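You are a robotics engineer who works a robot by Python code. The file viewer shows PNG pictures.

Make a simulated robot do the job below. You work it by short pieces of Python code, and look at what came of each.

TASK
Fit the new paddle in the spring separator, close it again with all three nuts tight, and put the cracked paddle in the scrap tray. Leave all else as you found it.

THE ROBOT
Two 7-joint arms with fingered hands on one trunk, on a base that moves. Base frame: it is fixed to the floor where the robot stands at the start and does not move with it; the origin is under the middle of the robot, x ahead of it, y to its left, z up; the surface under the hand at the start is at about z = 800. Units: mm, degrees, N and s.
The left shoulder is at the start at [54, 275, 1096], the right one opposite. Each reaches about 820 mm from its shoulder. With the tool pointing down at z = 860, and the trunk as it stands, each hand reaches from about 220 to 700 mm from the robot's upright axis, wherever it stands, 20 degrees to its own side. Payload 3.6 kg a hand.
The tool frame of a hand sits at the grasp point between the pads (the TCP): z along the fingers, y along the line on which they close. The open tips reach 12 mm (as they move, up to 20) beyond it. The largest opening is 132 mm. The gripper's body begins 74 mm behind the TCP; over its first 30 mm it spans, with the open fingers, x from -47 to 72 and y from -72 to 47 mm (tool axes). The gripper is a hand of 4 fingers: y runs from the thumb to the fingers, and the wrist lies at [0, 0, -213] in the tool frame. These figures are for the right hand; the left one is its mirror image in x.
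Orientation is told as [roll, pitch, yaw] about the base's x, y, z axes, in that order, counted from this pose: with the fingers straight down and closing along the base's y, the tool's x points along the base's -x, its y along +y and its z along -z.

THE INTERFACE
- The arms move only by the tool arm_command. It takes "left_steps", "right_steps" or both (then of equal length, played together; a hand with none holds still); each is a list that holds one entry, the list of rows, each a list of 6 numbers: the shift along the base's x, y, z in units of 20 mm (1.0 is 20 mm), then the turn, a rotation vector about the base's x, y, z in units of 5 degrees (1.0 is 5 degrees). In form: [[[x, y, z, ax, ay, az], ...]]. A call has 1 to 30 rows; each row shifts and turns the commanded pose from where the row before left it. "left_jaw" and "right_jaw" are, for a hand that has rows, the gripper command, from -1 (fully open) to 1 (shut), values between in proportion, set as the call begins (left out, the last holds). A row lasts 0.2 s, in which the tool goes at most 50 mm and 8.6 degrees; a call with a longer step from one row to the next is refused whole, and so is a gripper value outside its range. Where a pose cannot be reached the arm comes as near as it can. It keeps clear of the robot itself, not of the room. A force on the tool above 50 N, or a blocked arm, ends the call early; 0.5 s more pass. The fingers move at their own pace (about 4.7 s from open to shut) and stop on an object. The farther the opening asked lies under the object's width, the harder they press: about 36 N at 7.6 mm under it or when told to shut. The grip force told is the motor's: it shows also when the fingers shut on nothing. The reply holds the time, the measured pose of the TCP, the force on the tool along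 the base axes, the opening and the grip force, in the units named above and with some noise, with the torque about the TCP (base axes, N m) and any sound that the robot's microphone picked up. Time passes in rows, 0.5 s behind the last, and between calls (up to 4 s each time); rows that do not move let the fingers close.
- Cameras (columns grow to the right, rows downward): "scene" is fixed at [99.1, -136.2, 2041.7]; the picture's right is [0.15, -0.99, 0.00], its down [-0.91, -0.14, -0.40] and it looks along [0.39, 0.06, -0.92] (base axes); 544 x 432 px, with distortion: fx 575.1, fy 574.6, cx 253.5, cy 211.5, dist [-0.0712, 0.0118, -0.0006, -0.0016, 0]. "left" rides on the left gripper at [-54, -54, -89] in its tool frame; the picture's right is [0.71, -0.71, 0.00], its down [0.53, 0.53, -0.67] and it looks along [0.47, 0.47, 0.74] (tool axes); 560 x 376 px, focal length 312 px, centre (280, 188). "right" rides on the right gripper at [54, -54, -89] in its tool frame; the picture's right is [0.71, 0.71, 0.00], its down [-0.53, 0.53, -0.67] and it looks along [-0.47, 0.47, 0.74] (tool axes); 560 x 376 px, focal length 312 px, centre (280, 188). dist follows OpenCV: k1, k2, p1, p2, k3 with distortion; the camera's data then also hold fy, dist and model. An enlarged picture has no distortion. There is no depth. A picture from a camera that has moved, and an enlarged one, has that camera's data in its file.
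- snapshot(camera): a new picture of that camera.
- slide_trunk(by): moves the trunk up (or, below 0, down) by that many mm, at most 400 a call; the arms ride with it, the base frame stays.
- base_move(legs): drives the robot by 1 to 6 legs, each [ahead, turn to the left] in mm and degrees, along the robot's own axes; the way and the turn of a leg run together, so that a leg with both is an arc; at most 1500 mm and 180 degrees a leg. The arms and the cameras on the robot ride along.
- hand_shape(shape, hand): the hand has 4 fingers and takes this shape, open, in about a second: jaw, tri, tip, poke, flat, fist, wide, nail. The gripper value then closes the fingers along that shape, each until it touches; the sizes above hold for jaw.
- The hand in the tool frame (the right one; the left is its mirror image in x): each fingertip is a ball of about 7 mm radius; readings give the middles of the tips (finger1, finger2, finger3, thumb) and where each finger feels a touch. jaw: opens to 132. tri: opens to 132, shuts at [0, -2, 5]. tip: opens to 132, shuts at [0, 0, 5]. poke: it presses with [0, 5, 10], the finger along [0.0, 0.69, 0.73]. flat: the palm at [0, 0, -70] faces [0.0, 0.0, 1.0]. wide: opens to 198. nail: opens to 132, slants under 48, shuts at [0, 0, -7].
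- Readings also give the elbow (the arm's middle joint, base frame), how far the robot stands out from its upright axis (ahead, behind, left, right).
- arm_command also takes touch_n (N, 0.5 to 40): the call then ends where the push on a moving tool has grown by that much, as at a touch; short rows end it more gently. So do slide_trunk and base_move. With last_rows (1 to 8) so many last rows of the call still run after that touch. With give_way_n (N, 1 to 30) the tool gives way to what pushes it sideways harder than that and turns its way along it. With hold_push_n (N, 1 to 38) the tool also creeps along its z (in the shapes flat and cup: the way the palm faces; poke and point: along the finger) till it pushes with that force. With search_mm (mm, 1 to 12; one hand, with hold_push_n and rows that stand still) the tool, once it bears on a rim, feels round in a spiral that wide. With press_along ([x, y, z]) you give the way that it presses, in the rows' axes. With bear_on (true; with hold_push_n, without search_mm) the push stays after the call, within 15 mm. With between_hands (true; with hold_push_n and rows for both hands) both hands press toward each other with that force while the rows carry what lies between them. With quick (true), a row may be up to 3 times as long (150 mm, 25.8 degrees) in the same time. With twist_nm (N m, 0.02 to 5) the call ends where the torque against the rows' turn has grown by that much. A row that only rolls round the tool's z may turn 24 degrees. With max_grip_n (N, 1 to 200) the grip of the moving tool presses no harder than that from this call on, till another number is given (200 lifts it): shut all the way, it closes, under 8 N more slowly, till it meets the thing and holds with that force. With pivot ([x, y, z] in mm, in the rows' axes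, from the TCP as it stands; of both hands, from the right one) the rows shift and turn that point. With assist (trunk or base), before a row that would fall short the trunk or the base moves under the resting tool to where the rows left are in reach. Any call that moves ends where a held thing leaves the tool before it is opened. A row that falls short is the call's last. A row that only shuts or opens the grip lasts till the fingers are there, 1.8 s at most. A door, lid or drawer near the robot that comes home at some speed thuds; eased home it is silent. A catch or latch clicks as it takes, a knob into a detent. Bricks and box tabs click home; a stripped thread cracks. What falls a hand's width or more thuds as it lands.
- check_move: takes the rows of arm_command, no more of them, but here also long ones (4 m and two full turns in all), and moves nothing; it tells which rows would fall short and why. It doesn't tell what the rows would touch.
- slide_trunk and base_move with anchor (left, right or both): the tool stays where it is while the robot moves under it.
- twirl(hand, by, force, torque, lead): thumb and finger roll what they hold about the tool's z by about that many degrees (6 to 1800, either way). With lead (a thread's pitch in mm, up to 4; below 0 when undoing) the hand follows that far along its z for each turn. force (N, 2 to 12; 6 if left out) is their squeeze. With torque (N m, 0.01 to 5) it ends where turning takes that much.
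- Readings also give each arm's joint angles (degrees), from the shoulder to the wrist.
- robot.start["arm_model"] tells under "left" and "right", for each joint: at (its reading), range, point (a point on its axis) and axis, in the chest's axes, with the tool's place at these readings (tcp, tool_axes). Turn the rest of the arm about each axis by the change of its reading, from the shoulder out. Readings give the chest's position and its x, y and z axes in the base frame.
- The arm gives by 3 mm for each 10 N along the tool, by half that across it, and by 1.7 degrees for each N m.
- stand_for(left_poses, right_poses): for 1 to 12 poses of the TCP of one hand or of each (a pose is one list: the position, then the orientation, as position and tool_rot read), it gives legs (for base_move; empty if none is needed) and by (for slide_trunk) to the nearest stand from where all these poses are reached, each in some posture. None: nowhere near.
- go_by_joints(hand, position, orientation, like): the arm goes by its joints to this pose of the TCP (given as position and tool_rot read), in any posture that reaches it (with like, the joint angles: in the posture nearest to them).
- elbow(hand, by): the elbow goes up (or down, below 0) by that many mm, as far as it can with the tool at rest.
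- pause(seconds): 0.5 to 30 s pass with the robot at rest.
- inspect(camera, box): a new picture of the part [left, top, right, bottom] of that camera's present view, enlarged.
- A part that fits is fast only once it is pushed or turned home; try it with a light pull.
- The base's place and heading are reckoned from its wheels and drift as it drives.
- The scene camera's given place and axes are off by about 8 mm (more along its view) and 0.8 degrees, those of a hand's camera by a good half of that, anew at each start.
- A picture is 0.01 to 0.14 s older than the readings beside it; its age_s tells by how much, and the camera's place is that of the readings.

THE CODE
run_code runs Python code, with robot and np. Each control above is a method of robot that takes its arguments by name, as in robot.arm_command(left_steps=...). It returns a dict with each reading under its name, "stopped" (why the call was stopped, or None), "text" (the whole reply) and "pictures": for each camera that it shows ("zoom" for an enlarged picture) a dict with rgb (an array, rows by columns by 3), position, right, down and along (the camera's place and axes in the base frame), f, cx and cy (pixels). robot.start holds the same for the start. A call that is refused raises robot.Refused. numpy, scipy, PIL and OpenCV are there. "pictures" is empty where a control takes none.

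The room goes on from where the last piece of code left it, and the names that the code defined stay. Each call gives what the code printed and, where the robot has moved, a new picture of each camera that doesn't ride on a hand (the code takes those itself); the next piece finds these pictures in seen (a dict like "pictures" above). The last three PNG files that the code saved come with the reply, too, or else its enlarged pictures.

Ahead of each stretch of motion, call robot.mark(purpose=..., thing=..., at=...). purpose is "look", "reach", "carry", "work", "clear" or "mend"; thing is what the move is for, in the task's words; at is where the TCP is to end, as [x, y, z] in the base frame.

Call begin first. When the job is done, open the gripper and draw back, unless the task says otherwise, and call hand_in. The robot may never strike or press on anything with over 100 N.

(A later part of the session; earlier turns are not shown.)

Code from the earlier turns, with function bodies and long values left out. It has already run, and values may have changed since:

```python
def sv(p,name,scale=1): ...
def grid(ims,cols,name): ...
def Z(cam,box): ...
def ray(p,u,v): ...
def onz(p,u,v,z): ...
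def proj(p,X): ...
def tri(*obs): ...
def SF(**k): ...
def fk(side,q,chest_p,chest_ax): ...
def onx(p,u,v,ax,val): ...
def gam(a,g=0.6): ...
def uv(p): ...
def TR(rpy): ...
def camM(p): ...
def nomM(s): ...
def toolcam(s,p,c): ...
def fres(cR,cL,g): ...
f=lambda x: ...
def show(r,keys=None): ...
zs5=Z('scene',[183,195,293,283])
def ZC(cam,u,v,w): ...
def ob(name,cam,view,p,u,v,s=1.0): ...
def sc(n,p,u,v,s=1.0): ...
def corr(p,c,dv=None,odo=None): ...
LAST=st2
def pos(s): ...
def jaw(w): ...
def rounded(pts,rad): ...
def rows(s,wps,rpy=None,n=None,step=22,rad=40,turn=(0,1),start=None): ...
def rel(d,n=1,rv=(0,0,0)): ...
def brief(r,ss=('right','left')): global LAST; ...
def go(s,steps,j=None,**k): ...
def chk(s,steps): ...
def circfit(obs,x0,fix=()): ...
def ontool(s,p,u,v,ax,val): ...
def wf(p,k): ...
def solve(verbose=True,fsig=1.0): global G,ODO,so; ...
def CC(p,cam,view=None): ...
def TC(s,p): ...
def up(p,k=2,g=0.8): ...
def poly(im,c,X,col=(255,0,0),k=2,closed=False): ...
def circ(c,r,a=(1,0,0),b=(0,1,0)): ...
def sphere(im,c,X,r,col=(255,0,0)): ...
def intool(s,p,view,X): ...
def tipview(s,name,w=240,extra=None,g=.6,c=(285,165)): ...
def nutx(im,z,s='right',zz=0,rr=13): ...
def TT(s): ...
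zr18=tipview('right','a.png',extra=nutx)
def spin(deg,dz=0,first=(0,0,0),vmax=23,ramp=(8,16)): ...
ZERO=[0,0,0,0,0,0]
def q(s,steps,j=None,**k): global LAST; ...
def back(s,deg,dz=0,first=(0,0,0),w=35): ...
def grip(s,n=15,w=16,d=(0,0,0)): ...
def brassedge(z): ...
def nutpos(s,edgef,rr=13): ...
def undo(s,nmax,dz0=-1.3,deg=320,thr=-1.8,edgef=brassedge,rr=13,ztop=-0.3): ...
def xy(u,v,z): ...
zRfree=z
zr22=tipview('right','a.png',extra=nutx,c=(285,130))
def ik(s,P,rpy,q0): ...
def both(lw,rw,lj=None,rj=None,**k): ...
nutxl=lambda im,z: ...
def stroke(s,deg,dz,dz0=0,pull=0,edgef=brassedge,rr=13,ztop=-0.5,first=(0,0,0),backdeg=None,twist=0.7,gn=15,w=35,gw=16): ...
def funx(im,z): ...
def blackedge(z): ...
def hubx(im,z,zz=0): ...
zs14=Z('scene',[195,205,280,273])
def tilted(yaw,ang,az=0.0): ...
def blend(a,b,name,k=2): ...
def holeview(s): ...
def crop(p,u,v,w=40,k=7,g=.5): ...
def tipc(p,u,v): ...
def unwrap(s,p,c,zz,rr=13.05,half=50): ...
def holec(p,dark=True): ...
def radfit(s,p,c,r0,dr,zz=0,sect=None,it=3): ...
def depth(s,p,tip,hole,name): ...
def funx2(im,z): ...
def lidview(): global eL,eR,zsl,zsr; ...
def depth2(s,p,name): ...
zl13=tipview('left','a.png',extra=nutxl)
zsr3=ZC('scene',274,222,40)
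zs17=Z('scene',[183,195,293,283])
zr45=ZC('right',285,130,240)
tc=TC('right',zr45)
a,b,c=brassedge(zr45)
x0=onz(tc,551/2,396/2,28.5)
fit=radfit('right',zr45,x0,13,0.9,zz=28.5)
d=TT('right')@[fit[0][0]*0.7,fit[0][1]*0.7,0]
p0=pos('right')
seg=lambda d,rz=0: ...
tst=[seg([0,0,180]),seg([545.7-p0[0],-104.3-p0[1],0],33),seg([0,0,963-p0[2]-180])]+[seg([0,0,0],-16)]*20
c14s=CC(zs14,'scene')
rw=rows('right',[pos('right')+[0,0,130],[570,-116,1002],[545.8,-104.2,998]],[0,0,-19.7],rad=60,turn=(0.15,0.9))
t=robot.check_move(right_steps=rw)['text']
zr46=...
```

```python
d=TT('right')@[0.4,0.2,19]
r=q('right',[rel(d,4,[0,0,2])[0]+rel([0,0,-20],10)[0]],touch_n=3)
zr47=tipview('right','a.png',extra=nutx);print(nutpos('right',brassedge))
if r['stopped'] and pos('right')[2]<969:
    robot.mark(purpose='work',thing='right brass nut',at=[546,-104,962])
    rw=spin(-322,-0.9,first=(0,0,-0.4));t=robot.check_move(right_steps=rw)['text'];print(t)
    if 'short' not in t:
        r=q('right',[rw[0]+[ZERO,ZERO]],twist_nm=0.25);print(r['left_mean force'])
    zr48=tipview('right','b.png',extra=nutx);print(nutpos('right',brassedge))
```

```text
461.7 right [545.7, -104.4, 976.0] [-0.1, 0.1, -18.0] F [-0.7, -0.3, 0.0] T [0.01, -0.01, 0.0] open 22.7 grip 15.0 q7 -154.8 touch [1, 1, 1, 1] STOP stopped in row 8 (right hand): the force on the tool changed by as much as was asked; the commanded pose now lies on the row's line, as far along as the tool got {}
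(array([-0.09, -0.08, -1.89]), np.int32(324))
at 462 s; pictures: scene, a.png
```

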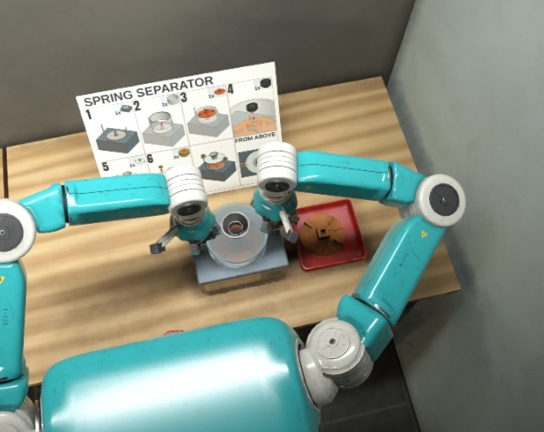

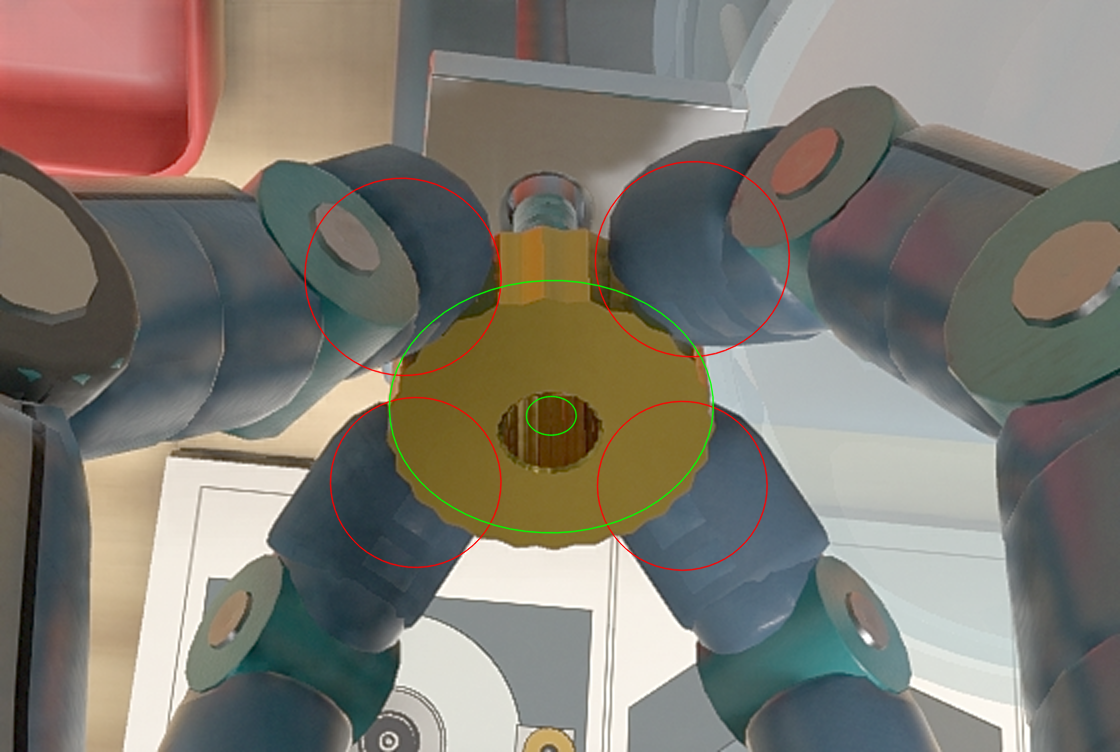

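```python
tc=TC('right',zr47)
for zz_ in (0,-1,-2):print(zz_,radfit('right',zr47,onz(tc,275,216,zz_),13,0.8,zz=zz_))
print('ref',[ (n,radfit('right',p,onz(TC('right',p),u/2,v/2,0),13,0.8)[:2]) for n,p,u,v in (('zr18',zr18,559,418),('free',zRfree,548,426))])
for zz_ in (27,28,29,30):
    a,b=onz(tc,430/2,75/2,zz_),onz(tc,747/2,111/2,zz_);print(zz_,'ear hole',onz(tc,545/2,207/2,zz_),'ear width',np.linalg.norm(a-b),(a+b)/2)
tf=TC('right',zRfree)
for zz_ in (19,20,21,22):
    a,b=onz(tf,420/2,120/2,zz_),onz(tf,752/2,141/2,zz_);print(zz_,'when on stud: ear corner',a)
print('now ear corner',[onz(tc,430/2,75/2,zz_) for zz_ in (27,28,29,30)])
print(robot.pause(seconds=0.5)['right_mean force'])
zl14=robot.snapshot(camera='left')['pictures']['left'];sv(zl14,'a.png',2)
sv(ZC('scene',274,218,40),'b.png',2)
```

```text
0 (array([-1.34,  1.25]), np.float64(13.125304816113395), np.float64(-2.9019234712480557), np.float64(0.05733831385420096))
-1 (array([-0.77,  0.64]), np.float64(12.979879675492386), np.float64(-2.8745282266876493), np.float64(0.0579360469880843))
-2 (array([-0.19,  0.04]), np.float64(12.83582720674548), np.float64(-2.864661666662507), np.float64(0.056493294259738036))
ref [('zr18', (array([0.19, 0.74]), np.float64(13.17918590125915))), ('free', (array([-1.06,  0.72]), np.float64(13.227732376713748)))]
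27 ear hole [ 1.9  -2.44 27.  ] ear width 28.097514058823684 [12.71 -7.83 27.  ]
28 ear hole [ 1.48 -2.01 28.  ] ear width 28.337206294122602 [12.38 -7.45 28.  ]
29 ear hole [ 1.07 -1.57 29.  ] ear width 28.576898529421527 [12.06 -7.06 29.  ]
30 ear hole [ 0.65 -1.14 30.  ] ear width 28.816590764720445 [11.73 -6.67 30.  ]
19 when on stud: ear corner [  3.64 -19.07  19.  ]
20 when on stud: ear corner [  3.21 -18.76  20.  ]
21 when on stud: ear corner [  2.78 -18.45  21.  ]
22 when on stud: ear corner [  2.35 -18.14  22.  ]
now ear corner [array([  3.99, -18.85,  27.  ]), array([  3.59, -18.56,  28.  ]), array([  3.19, -18.27,  29.  ]), array([  2.8 , -17.97,  30.  ])]
[0.12, -0.58, -0.03]
at 462 s; pictures: scene, a.png, b.png
```

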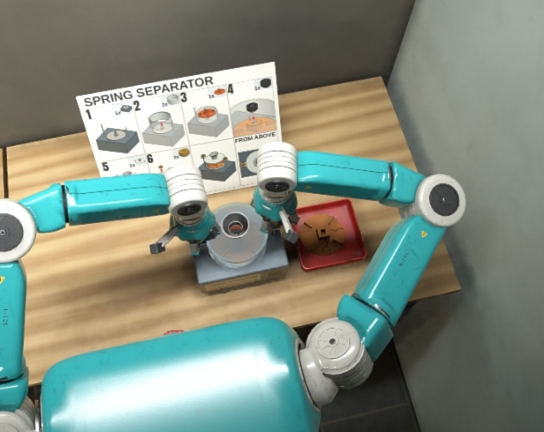

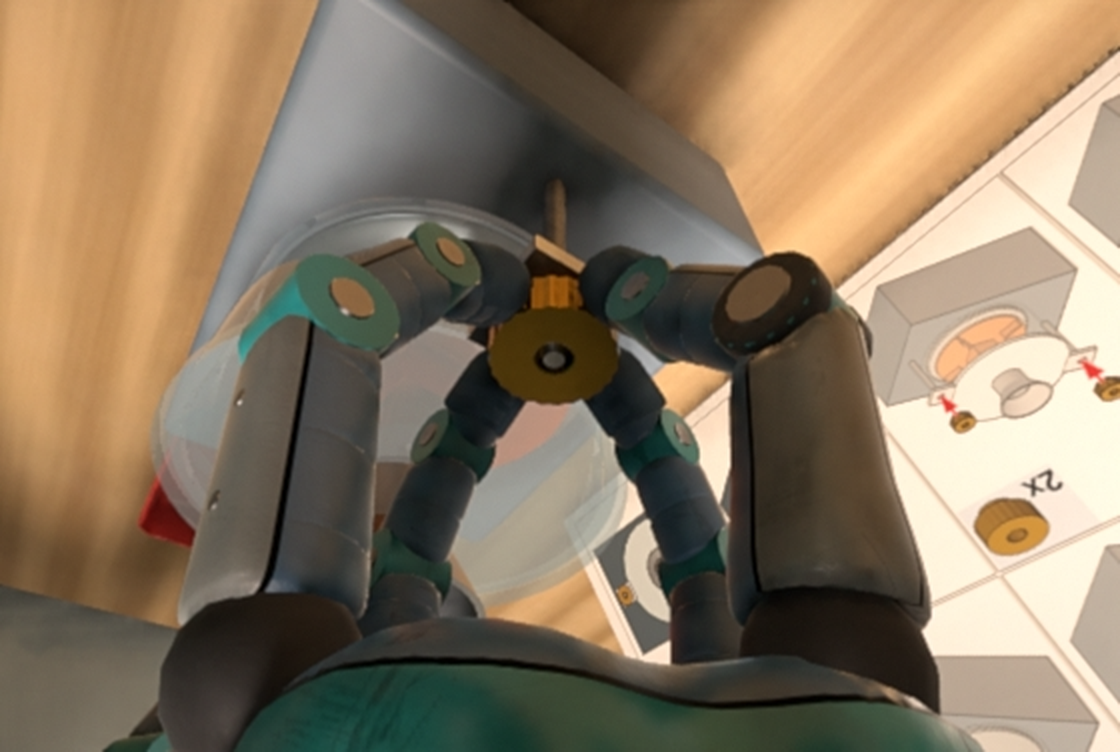

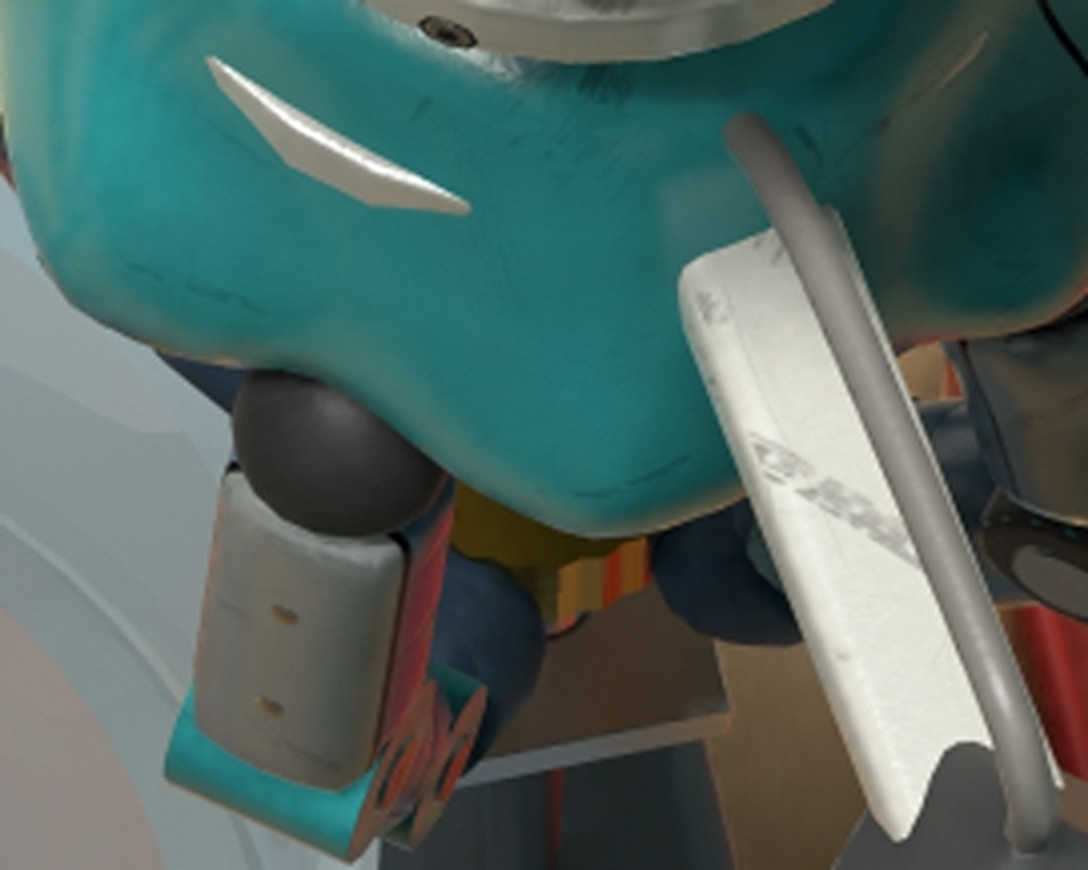

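```python
d=TT('right')@[1.2,-1.5,0]
r=q('right',[rel(d,1)[0]+rel([0,0,-16],8)[0]],touch_n=4)
zr47=tipview('right','a.png',extra=nutx);print(nutpos('right',brassedge))
if r['stopped'] and pos('right')[2]<969:
    robot.mark(purpose='work',thing='right brass nut',at=[546,-104,962])
    rw=spin(-322,-0.9,first=(0,0,-0.4));t=robot.check_move(right_steps=rw)['text'];print(t)
    if 'short' not in t:
        r=q('right',[rw[0]+[ZERO,ZERO]],twist_nm=0.25);print(r['left_mean force'])
    zr48=tipview('right','b.png',extra=nutx);print(nutpos('right',brassedge))
```

```text
464.4 right [545.1, -105.4, 965.8] [-0.1, 0.1, -18.0] F [1.0, -0.1, 0.1] T [-0.01, -0.01, 0.02] open 22.8 grip 15.0 q7 -154.6 touch [1, 1, 1, 1] STOP stopped in row 8 (right hand): the force on the tool changed by as much as was asked; the commanded pose now lies on the row's line, as far along as the tool got {}
(array([-0.09, -0.09, -2.13]), np.int32(324))
every row is in reach
right fingertips at the last pose, as now bent (base frame): [[530.0, -111.0, 959.0], [539.0, -90.0, 959.0], [562.0, -99.0, 959.0], [550.0, -121.0, 960.0]]
468.5 right [545.4, -104.8, 965.9] [0.2, -0.2, 20.5] F [2.37, 0.33, 1.02] T [0.05, -0.02, 0.03] open 23.0 grip 14.8 q7 163.1 touch [1, 1, 1, 1]   {}
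[0.76, -0.69, 0.37]
(array([-0.2 , -0.2 , -2.13]), np.int32(324))
at 468 s; pictures: scene, a.png, b.png
```

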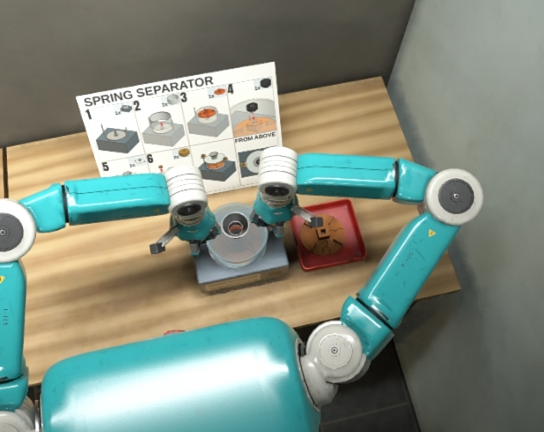

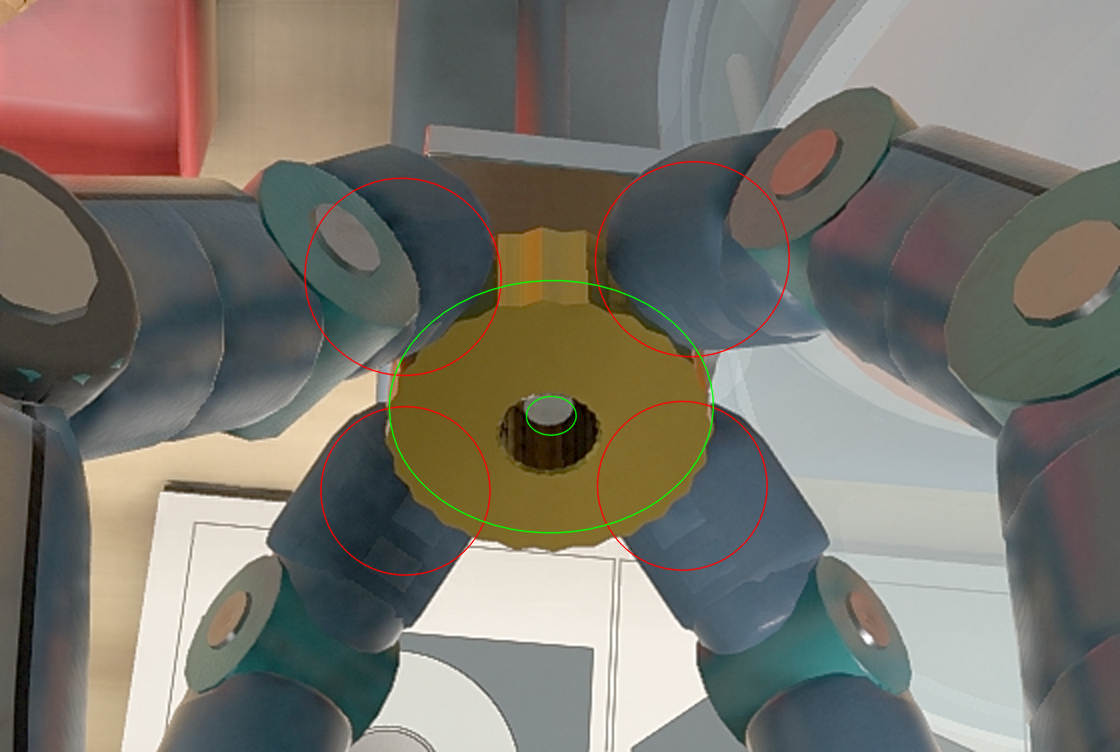

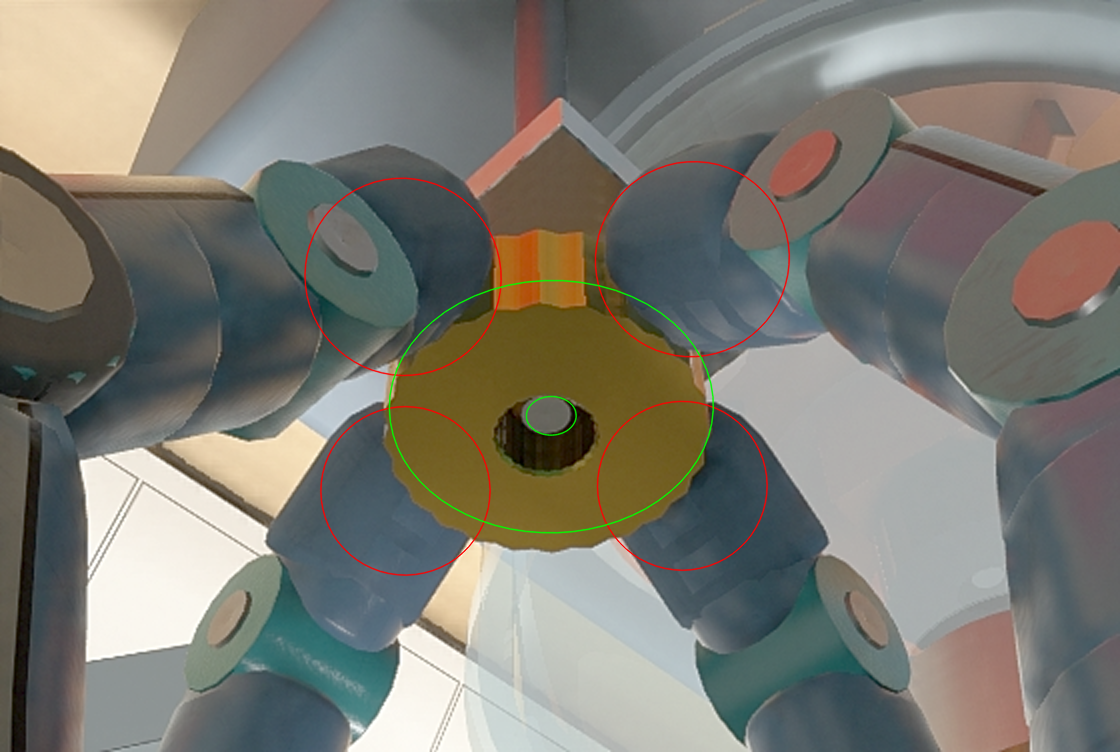

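```python
depth('right',zr48,np.array((546,413))/2,np.array((546,435))/2,'R 322')
for i in range(3):
    r=stroke('right',-320,-0.9,dz0=0.6 if i==0 else 0.2,edgef=None,first=(0.4,0,0) if i==0 else (0,0,0),twist=0.2)
    if r is None:break
    print('   ',nutpos('right',brassedge),r['left_force'])
zr49=tipview('right','a.png',extra=nutx);depth2('right',zr49,'R now')
```

```text
R 322 tip below top 2.822 (hole 2.445) side -0.022  r 1.99 13.10 phase -3.0 res 0.02 0.07
473.2 right [545.5, -105.7, 964.3] [0.1, 0.1, -19.7] F [-0.1, -0.8, 0.1] T [0.01, 0.0, -0.01] open 33.4 grip 0.0 q7 -152.9 touch []   {}
475.2 right [545.5, -105.8, 963.8] [0.1, 0.1, -19.8] F [-0.18, -0.39, 0.02] T [0.0, -0.04, 0.01] open 23.7 grip 10.1 q7 -152.7 touch [1, 1, 1, 1]   {}
478.9 right [545.6, -105.6, 964.0] [0.3, -0.2, 19.9] F [2.2, 1.6, -0.1] T [-0.01, -0.05, 0.04] open 23.3 grip 12.8 q7 163.5 touch [1, 1, 1, 1]   {}
    (array([-0.04, -0.04, -3.1 ]), np.int32(330)) [0.4, -0.8, 0.1]
483.6 right [544.9, -107.1, 964.0] [0.3, -0.2, -19.4] F [-0.7, -0.1, 0.1] T [0.0, -0.03, -0.04] open 34.7 grip 0.0 q7 -153.0 touch []   {}
484.9 right [545.2, -106.6, 963.6] [0.2, -0.2, -19.6] F [0.42, 0.52, 0.25] T [0.06, -0.07, -0.02] open 23.9 grip 10.7 q7 -152.7 touch [1, 1, 1, 1]   {}
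488.6 right [544.8, -105.0, 961.5] [0.3, -0.1, 20.1] F [0.4, -0.8, 0.5] T [0.0, 0.02, 0.03] open 24.0 grip 10.7 q7 163.3 touch [1, 1, 1, 1]   {}
    (array([-0.09, -0.09, -2.38]), np.int32(328)) [1.8, -0.7, 1.0]
493.5 right [545.1, -104.8, 961.8] [0.2, 0.1, -19.8] F [0.3, 0.4, 0.8] T [0.03, 0.0, -0.01] open 36.1 grip 0.0 q7 -153.0 touch []   {}
494.8 right [545.1, -104.9, 961.1] [0.2, 0.1, -19.8] F [0.06, 0.25, 0.26] T [-0.01, 0.0, 0.01] open 23.4 grip 15.4 q7 -153.0 touch [1, 1, 1, 1]   {}
499.3 right [544.7, -104.6, 960.2] [0.3, -0.2, 20.0] F [0.2, -1.1, 2.4] T [0.03, -0.04, 0.01] open 23.7 grip 15.2 q7 163.3 touch [1, 1, 1, 1]   {}
    (array([ 0.08,  0.08, -2.62]), np.int32(330)) [0.8, -0.8, 0.2]
R now tip below top 0.209 (hole -0.128) side -0.024  r 2.08 13.35 phase -3.0 res 0.01 0.05
at 499 s; pictures: scene, a.png
```

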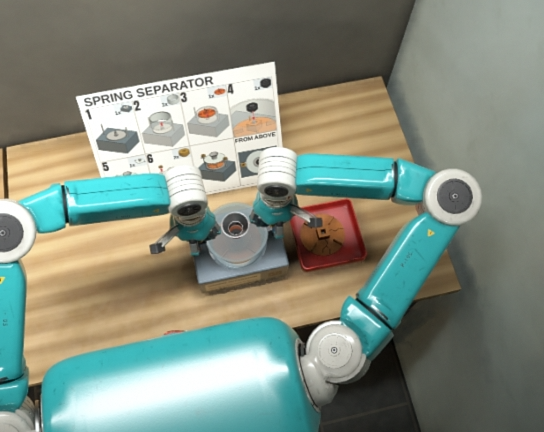

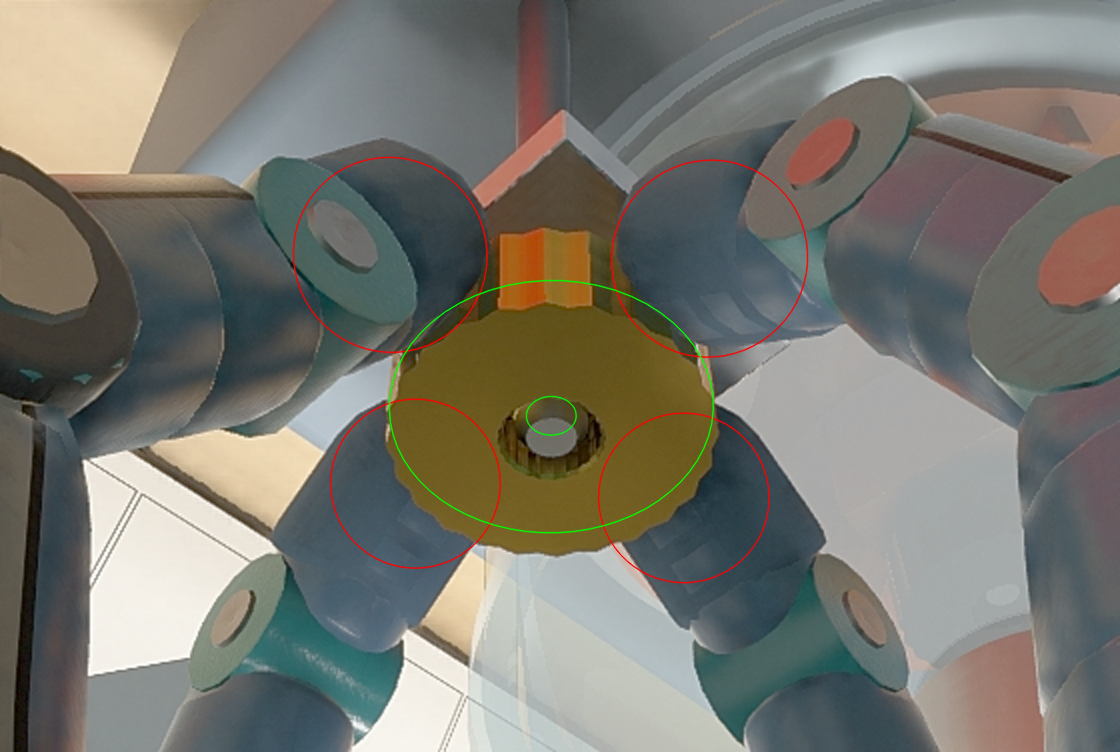

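```python
r=back('right',280,1.2)
r=q('right',[[ZERO,ZERO]],jaw(12),max_grip_n=20);y0=LAST['right_tool_rot'][2]
r=q('right',rel([0,0,-0.45],14,[0,0,-168]),twist_nm=0.2)
print('turned',(y0-LAST['right_tool_rot'][2])%360)
zr50=tipview('right','a.png',extra=nutx);depth2('right',zr50,'R now')
zs18=Z('scene',[183,195,293,283]);blend(zs5,zs18,'b.png')
```

```text
503.7 right [545.0, -104.1, 962.4] [0.3, -0.1, -59.5] F [0.0, 0.4, -0.3] T [0.04, 0.02, 0.01] open 35.6 grip 0.0 q7 -113.5 touch []   {}
505.7 right [545.2, -104.0, 962.6] [0.0, 0.0, -59.7] F [0.24, -0.28, 0.02] T [0.01, -0.02, -0.07] open 26.5 grip 14.0 q7 -113.3 touch [1, 1, 1, 1]   {}
509.0 right [545.1, -104.0, 962.1] [0.4, 0.0, 131.9] F [3.3, 1.6, 0.3] T [0.03, -0.01, 0.03] open 26.0 grip 19.9 q7 53.3 touch [1, 1, 1, 1]   {}
turned 168.39999999999998
R now tip below top -0.312 (hole -0.621) side 0.037  r 2.07 13.20 phase 3.8 res 0.02 0.05
at 509 s; pictures: scene, a.png, b.png
```

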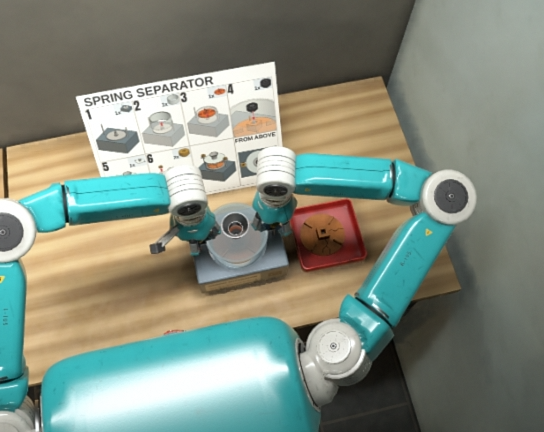

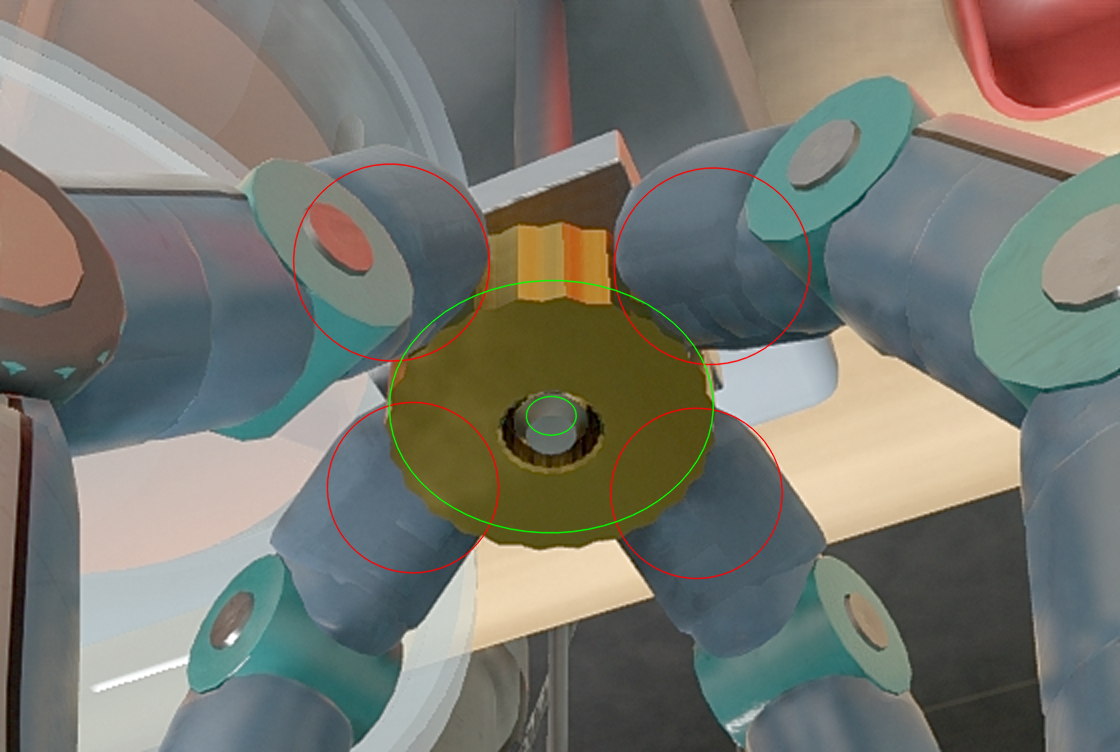

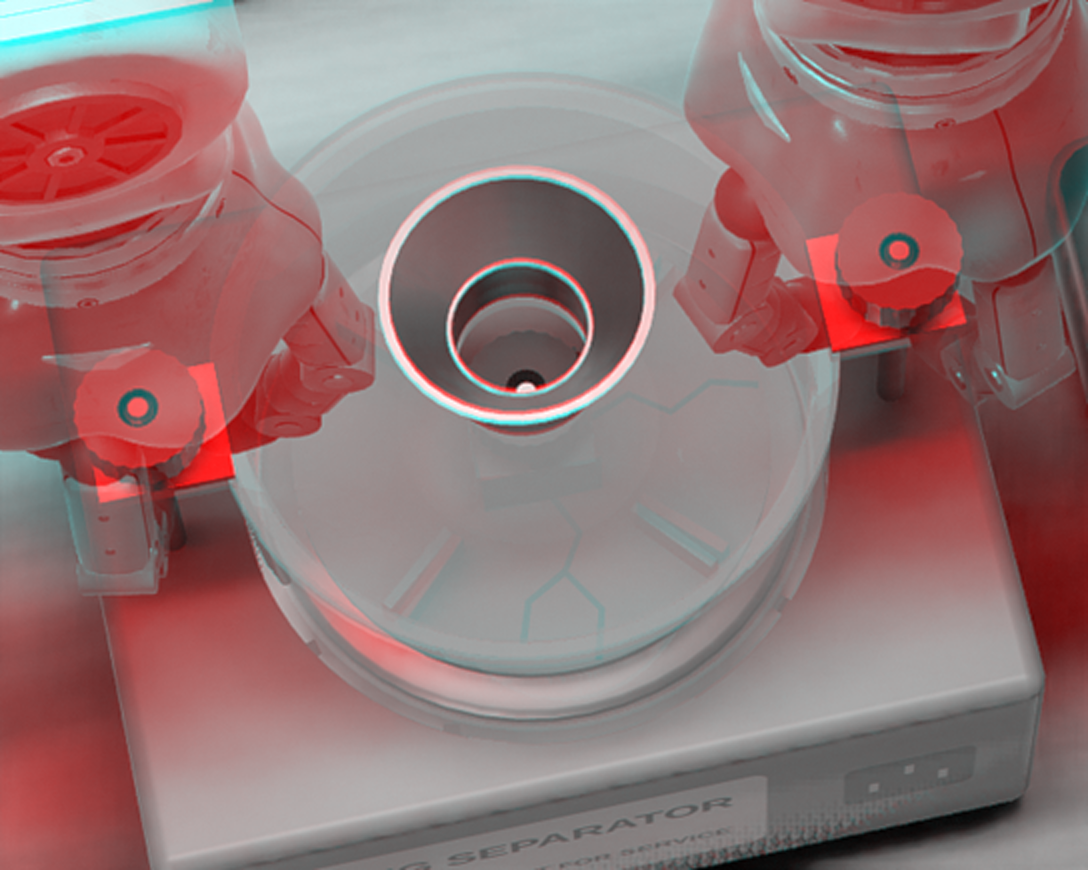

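```python
robot.mark(purpose='work',thing='left brass nut',at=[489,45,962])
y0=LAST['left_tool_rot'][2]
r=q('left',rel([0,0,-0.2],10,[0,0,-80]),twist_nm=0.2)
print('turned',(y0-LAST['left_tool_rot'][2])%360)
zl15=tipview('left','a.png',extra=nutxl);depth2('left',zl15,'L now')
robot.mark(purpose='work',thing='right brass nut',at=[545,-104,962])
y0=LAST['right_tool_rot'][2]
r=q('right',rel([0,0,-0.2],12,[0,0,-72]),twist_nm=0.28)
print('turned',(y0-LAST['right_tool_rot'][2])%360)
zr51=tipview('right','b.png',extra=nutx);depth2('right',zr51,'R now')
zs18=Z('scene',[183,195,293,283]);blend(zs5,zs18,'c.png')
```

```text
511.7 left [489.9, 45.3, 962.2] [-0.2, 0.0, 109.9] F [0.0, -2.8, -0.4] T [0.02, -0.01, 0.03] open 22.0 grip 19.9 q7 91.1 touch [1, 1, 1, 1]   {}
turned 80.10000000000002
L now tip below top -0.535 (hole -0.740) side -0.031  r 2.06 12.92 phase -3.8 res 0.06 0.07
514.6 right [546.2, -104.5, 960.6] [0.4, -0.2, 60.5] F [0.8, 4.1, 0.0] T [0.0, -0.01, 0.1] open 26.4 grip 20.1 q7 123.3 touch [1, 1, 1, 1]   {}
turned 71.5
R now tip below top -0.497 (hole -0.463) side 0.014  r 2.08 13.25 phase 2.5 res 0.03 0.06
at 515 s; pictures: scene, a.png, b.png, c.png
```

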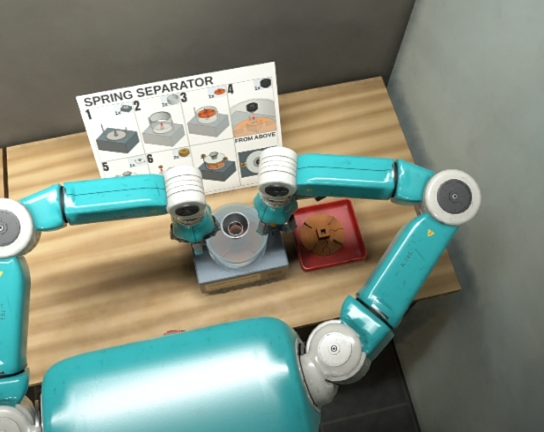

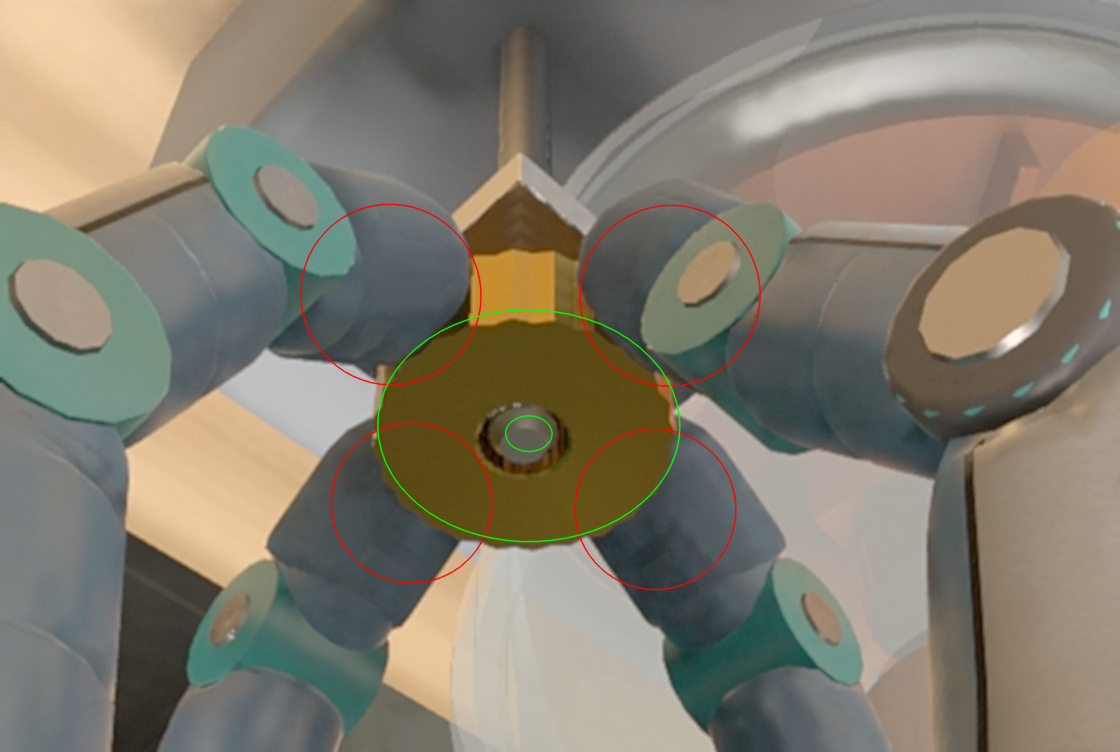

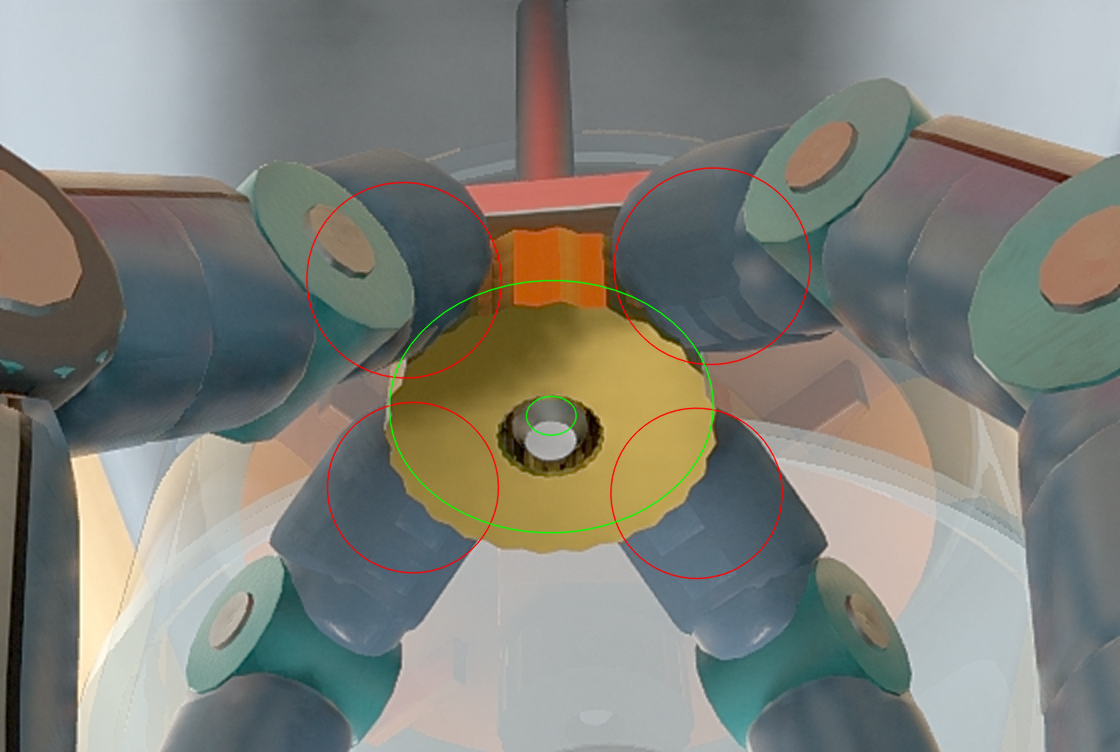

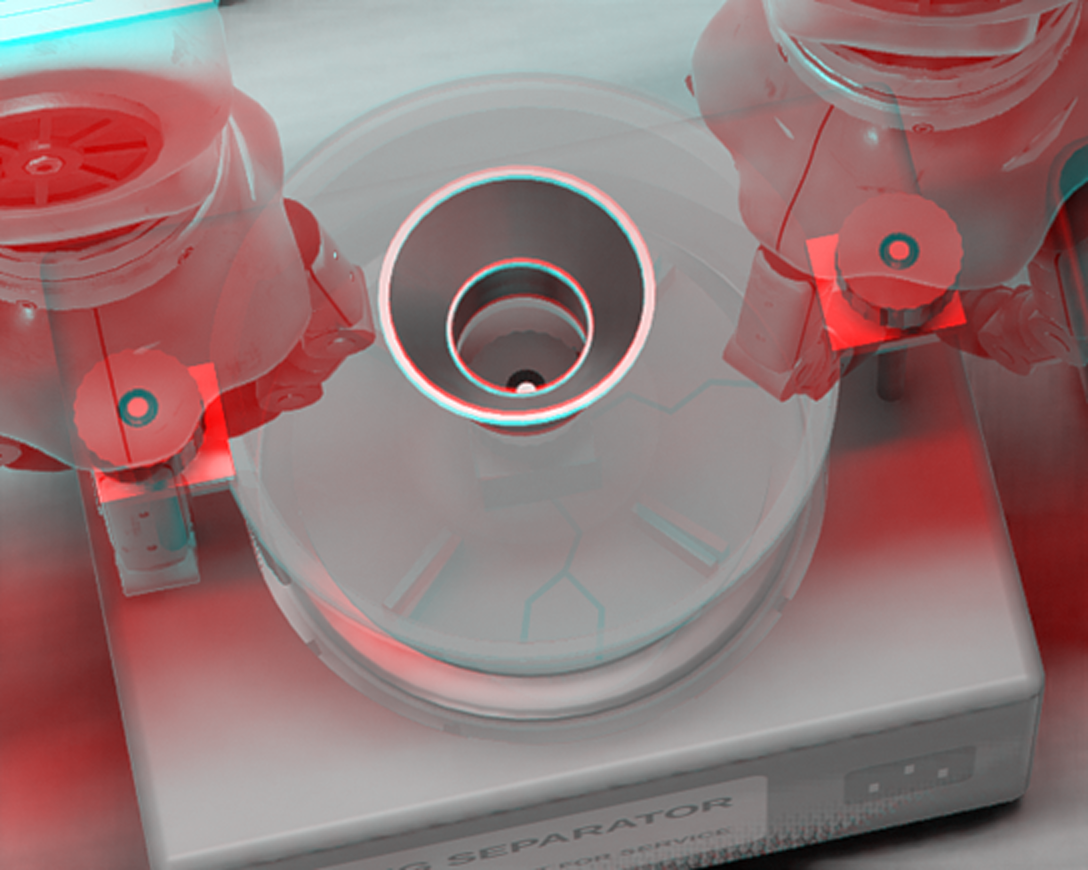

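```python
robot.mark(purpose='work',thing='left brass nut',at=[489,45,962])
y0=LAST['left_tool_rot'][2]
r=q('left',rel([0,0,-0.1],9,[0,0,-54]),twist_nm=0.28)
print('turned',(y0-LAST['left_tool_rot'][2])%360)
zl15=tipview('left','a.png',extra=nutxl);depth2('left',zl15,'L now')
robot.mark(purpose='work',thing='right brass nut',at=[545,-104,962])
y0=LAST['right_tool_rot'][2]
r=q('right',rel([0,0.4,-0.1],8,[0,0,-38]),twist_nm=0.26)
print('turned',(y0-LAST['right_tool_rot'][2])%360)
zr51=tipview('right','b.png',extra=nutx);depth2('right',zr51,'R now')
zs18=Z('scene',[183,195,293,283]);blend(zs5,zs18,'c.png')
```

```text
516.9 left [490.0, 45.0, 962.1] [-0.4, 0.0, 56.1] F [-1.0, -0.6, -0.7] T [0.04, -0.04, 0.22] open 22.1 grip 19.8 q7 38.9 touch [1, 1, 1, 1]   {}
turned 53.800000000000004
L now tip below top -0.711 (hole -0.892) side 0.005  r 2.07 12.90 phase -6.6 res 0.04 0.06
519.5 right [546.0, -104.2, 960.8] [0.3, 0.1, 22.6] F [3.1, -2.7, 0.5] T [-0.01, -0.03, 0.28] open 26.3 grip 20.0 q7 161.0 touch [1, 1, 1, 1]   {}
turned 37.9
R now tip below top -0.529 (hole -0.868) side -0.011  r 2.09 13.22 phase -3.1 res 0.02 0.05
at 520 s; pictures: scene, a.png, b.png, c.png
```

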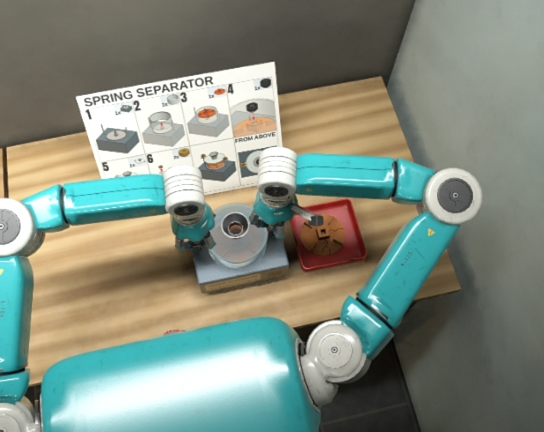

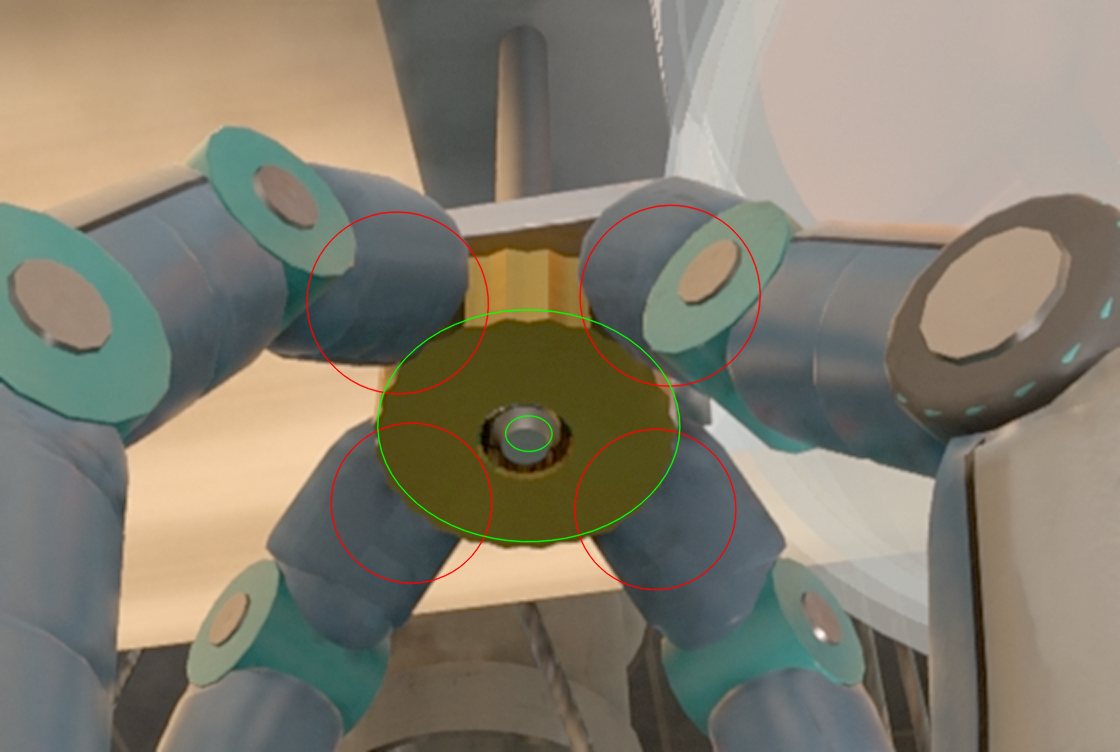

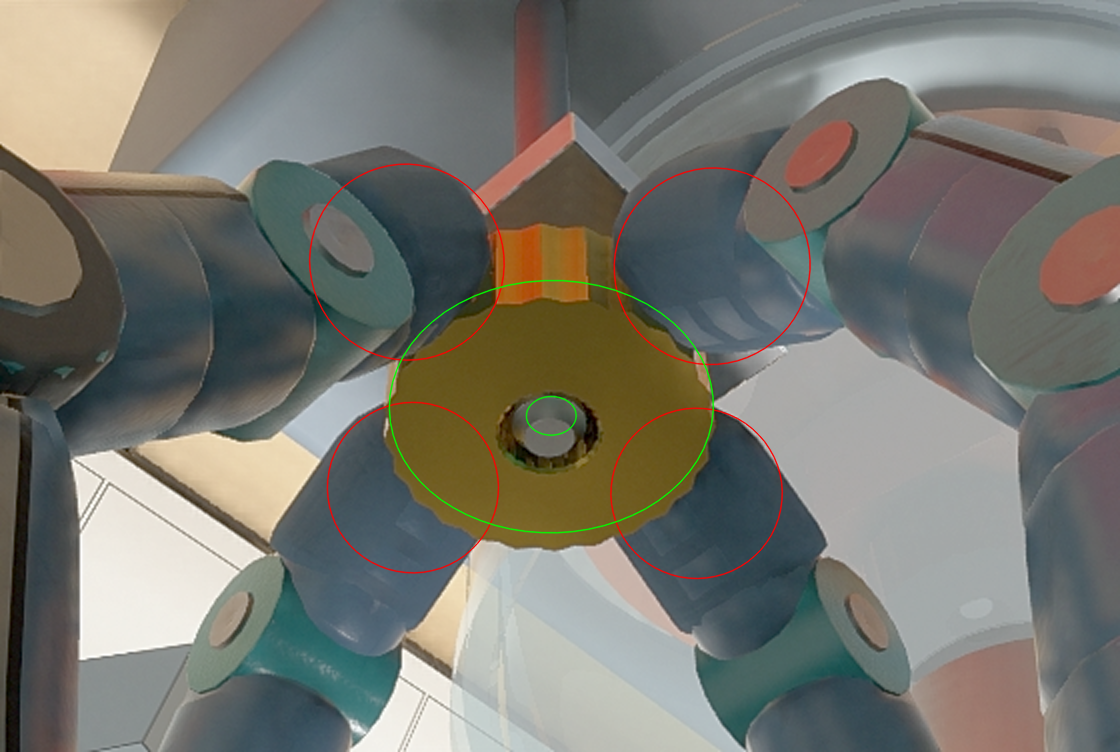

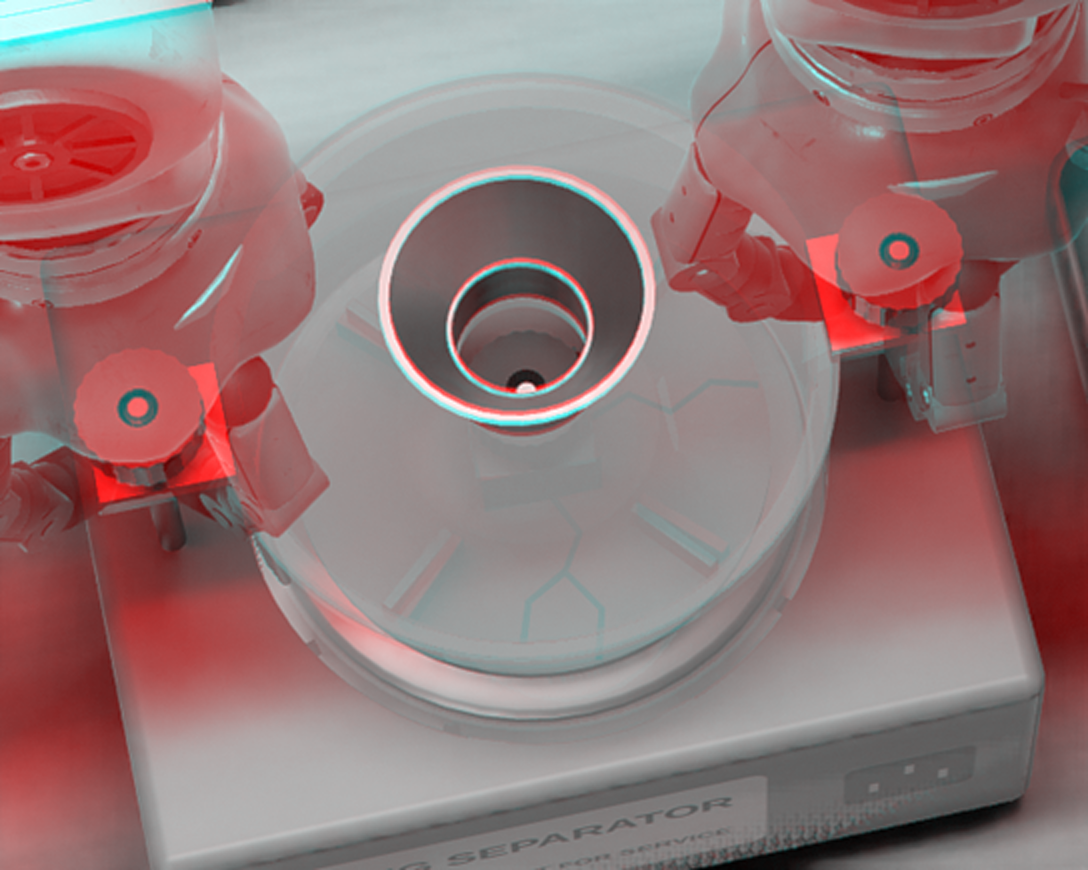

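```python
print(LAST['left_wrist_torque'],LAST['right_wrist_torque'])
robot.mark(purpose='work',thing='left brass nut',at=[489,45,962])
r=q('left',rel([0,0,0],6,[0,0,-26]),twist_nm=0.36)
zl15=tipview('left','a.png',extra=nutxl);depth2('left',zl15,'L now')
robot.mark(purpose='work',thing='right brass nut',at=[545,-104,962])
rw=rel([0,0,0],3,[0,0,-11]);t=robot.check_move(right_steps=rw)['text'];print(t)
if 'short' not in t:r=q('right',rw,twist_nm=0.36)
zr51=tipview('right','b.png',extra=nutx);depth2('right',zr51,'R now')
```

```text
[-0.04, -0.03, 0.23] [-0.01, -0.03, 0.28]
521.2 left [489.9, 44.8, 962.1] [0.0, 0.4, 30.7] F [0.2, -1.3, -0.6] T [-0.02, -0.04, 0.44] open 22.1 grip 19.6 q7 13.7 touch [1, 1, 1, 1]   {}
L now tip below top -0.745 (hole -0.912) side -0.031  r 2.08 12.92 phase 5.3 res 0.05 0.08
every row is in reach
right fingertips at the last pose, as now bent (base frame): [[529.0, -108.0, 958.0], [542.0, -88.0, 958.0], [562.0, -102.0, 958.0], [549.0, -122.0, 958.0]]
522.3 right [546.0, -104.4, 961.0] [0.2, 0.0, 11.6] F [2.3, 0.8, -0.6] T [0.05, 0.01, 0.36] open 26.1 grip 20.1 q7 171.8 touch [1, 1, 1, 1]   {}
R now tip below top -0.567 (hole -0.879) side 0.012  r 2.09 13.21 phase -6.8 res 0.02 0.05
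at 522 s; pictures: scene, a.png, b.png
```

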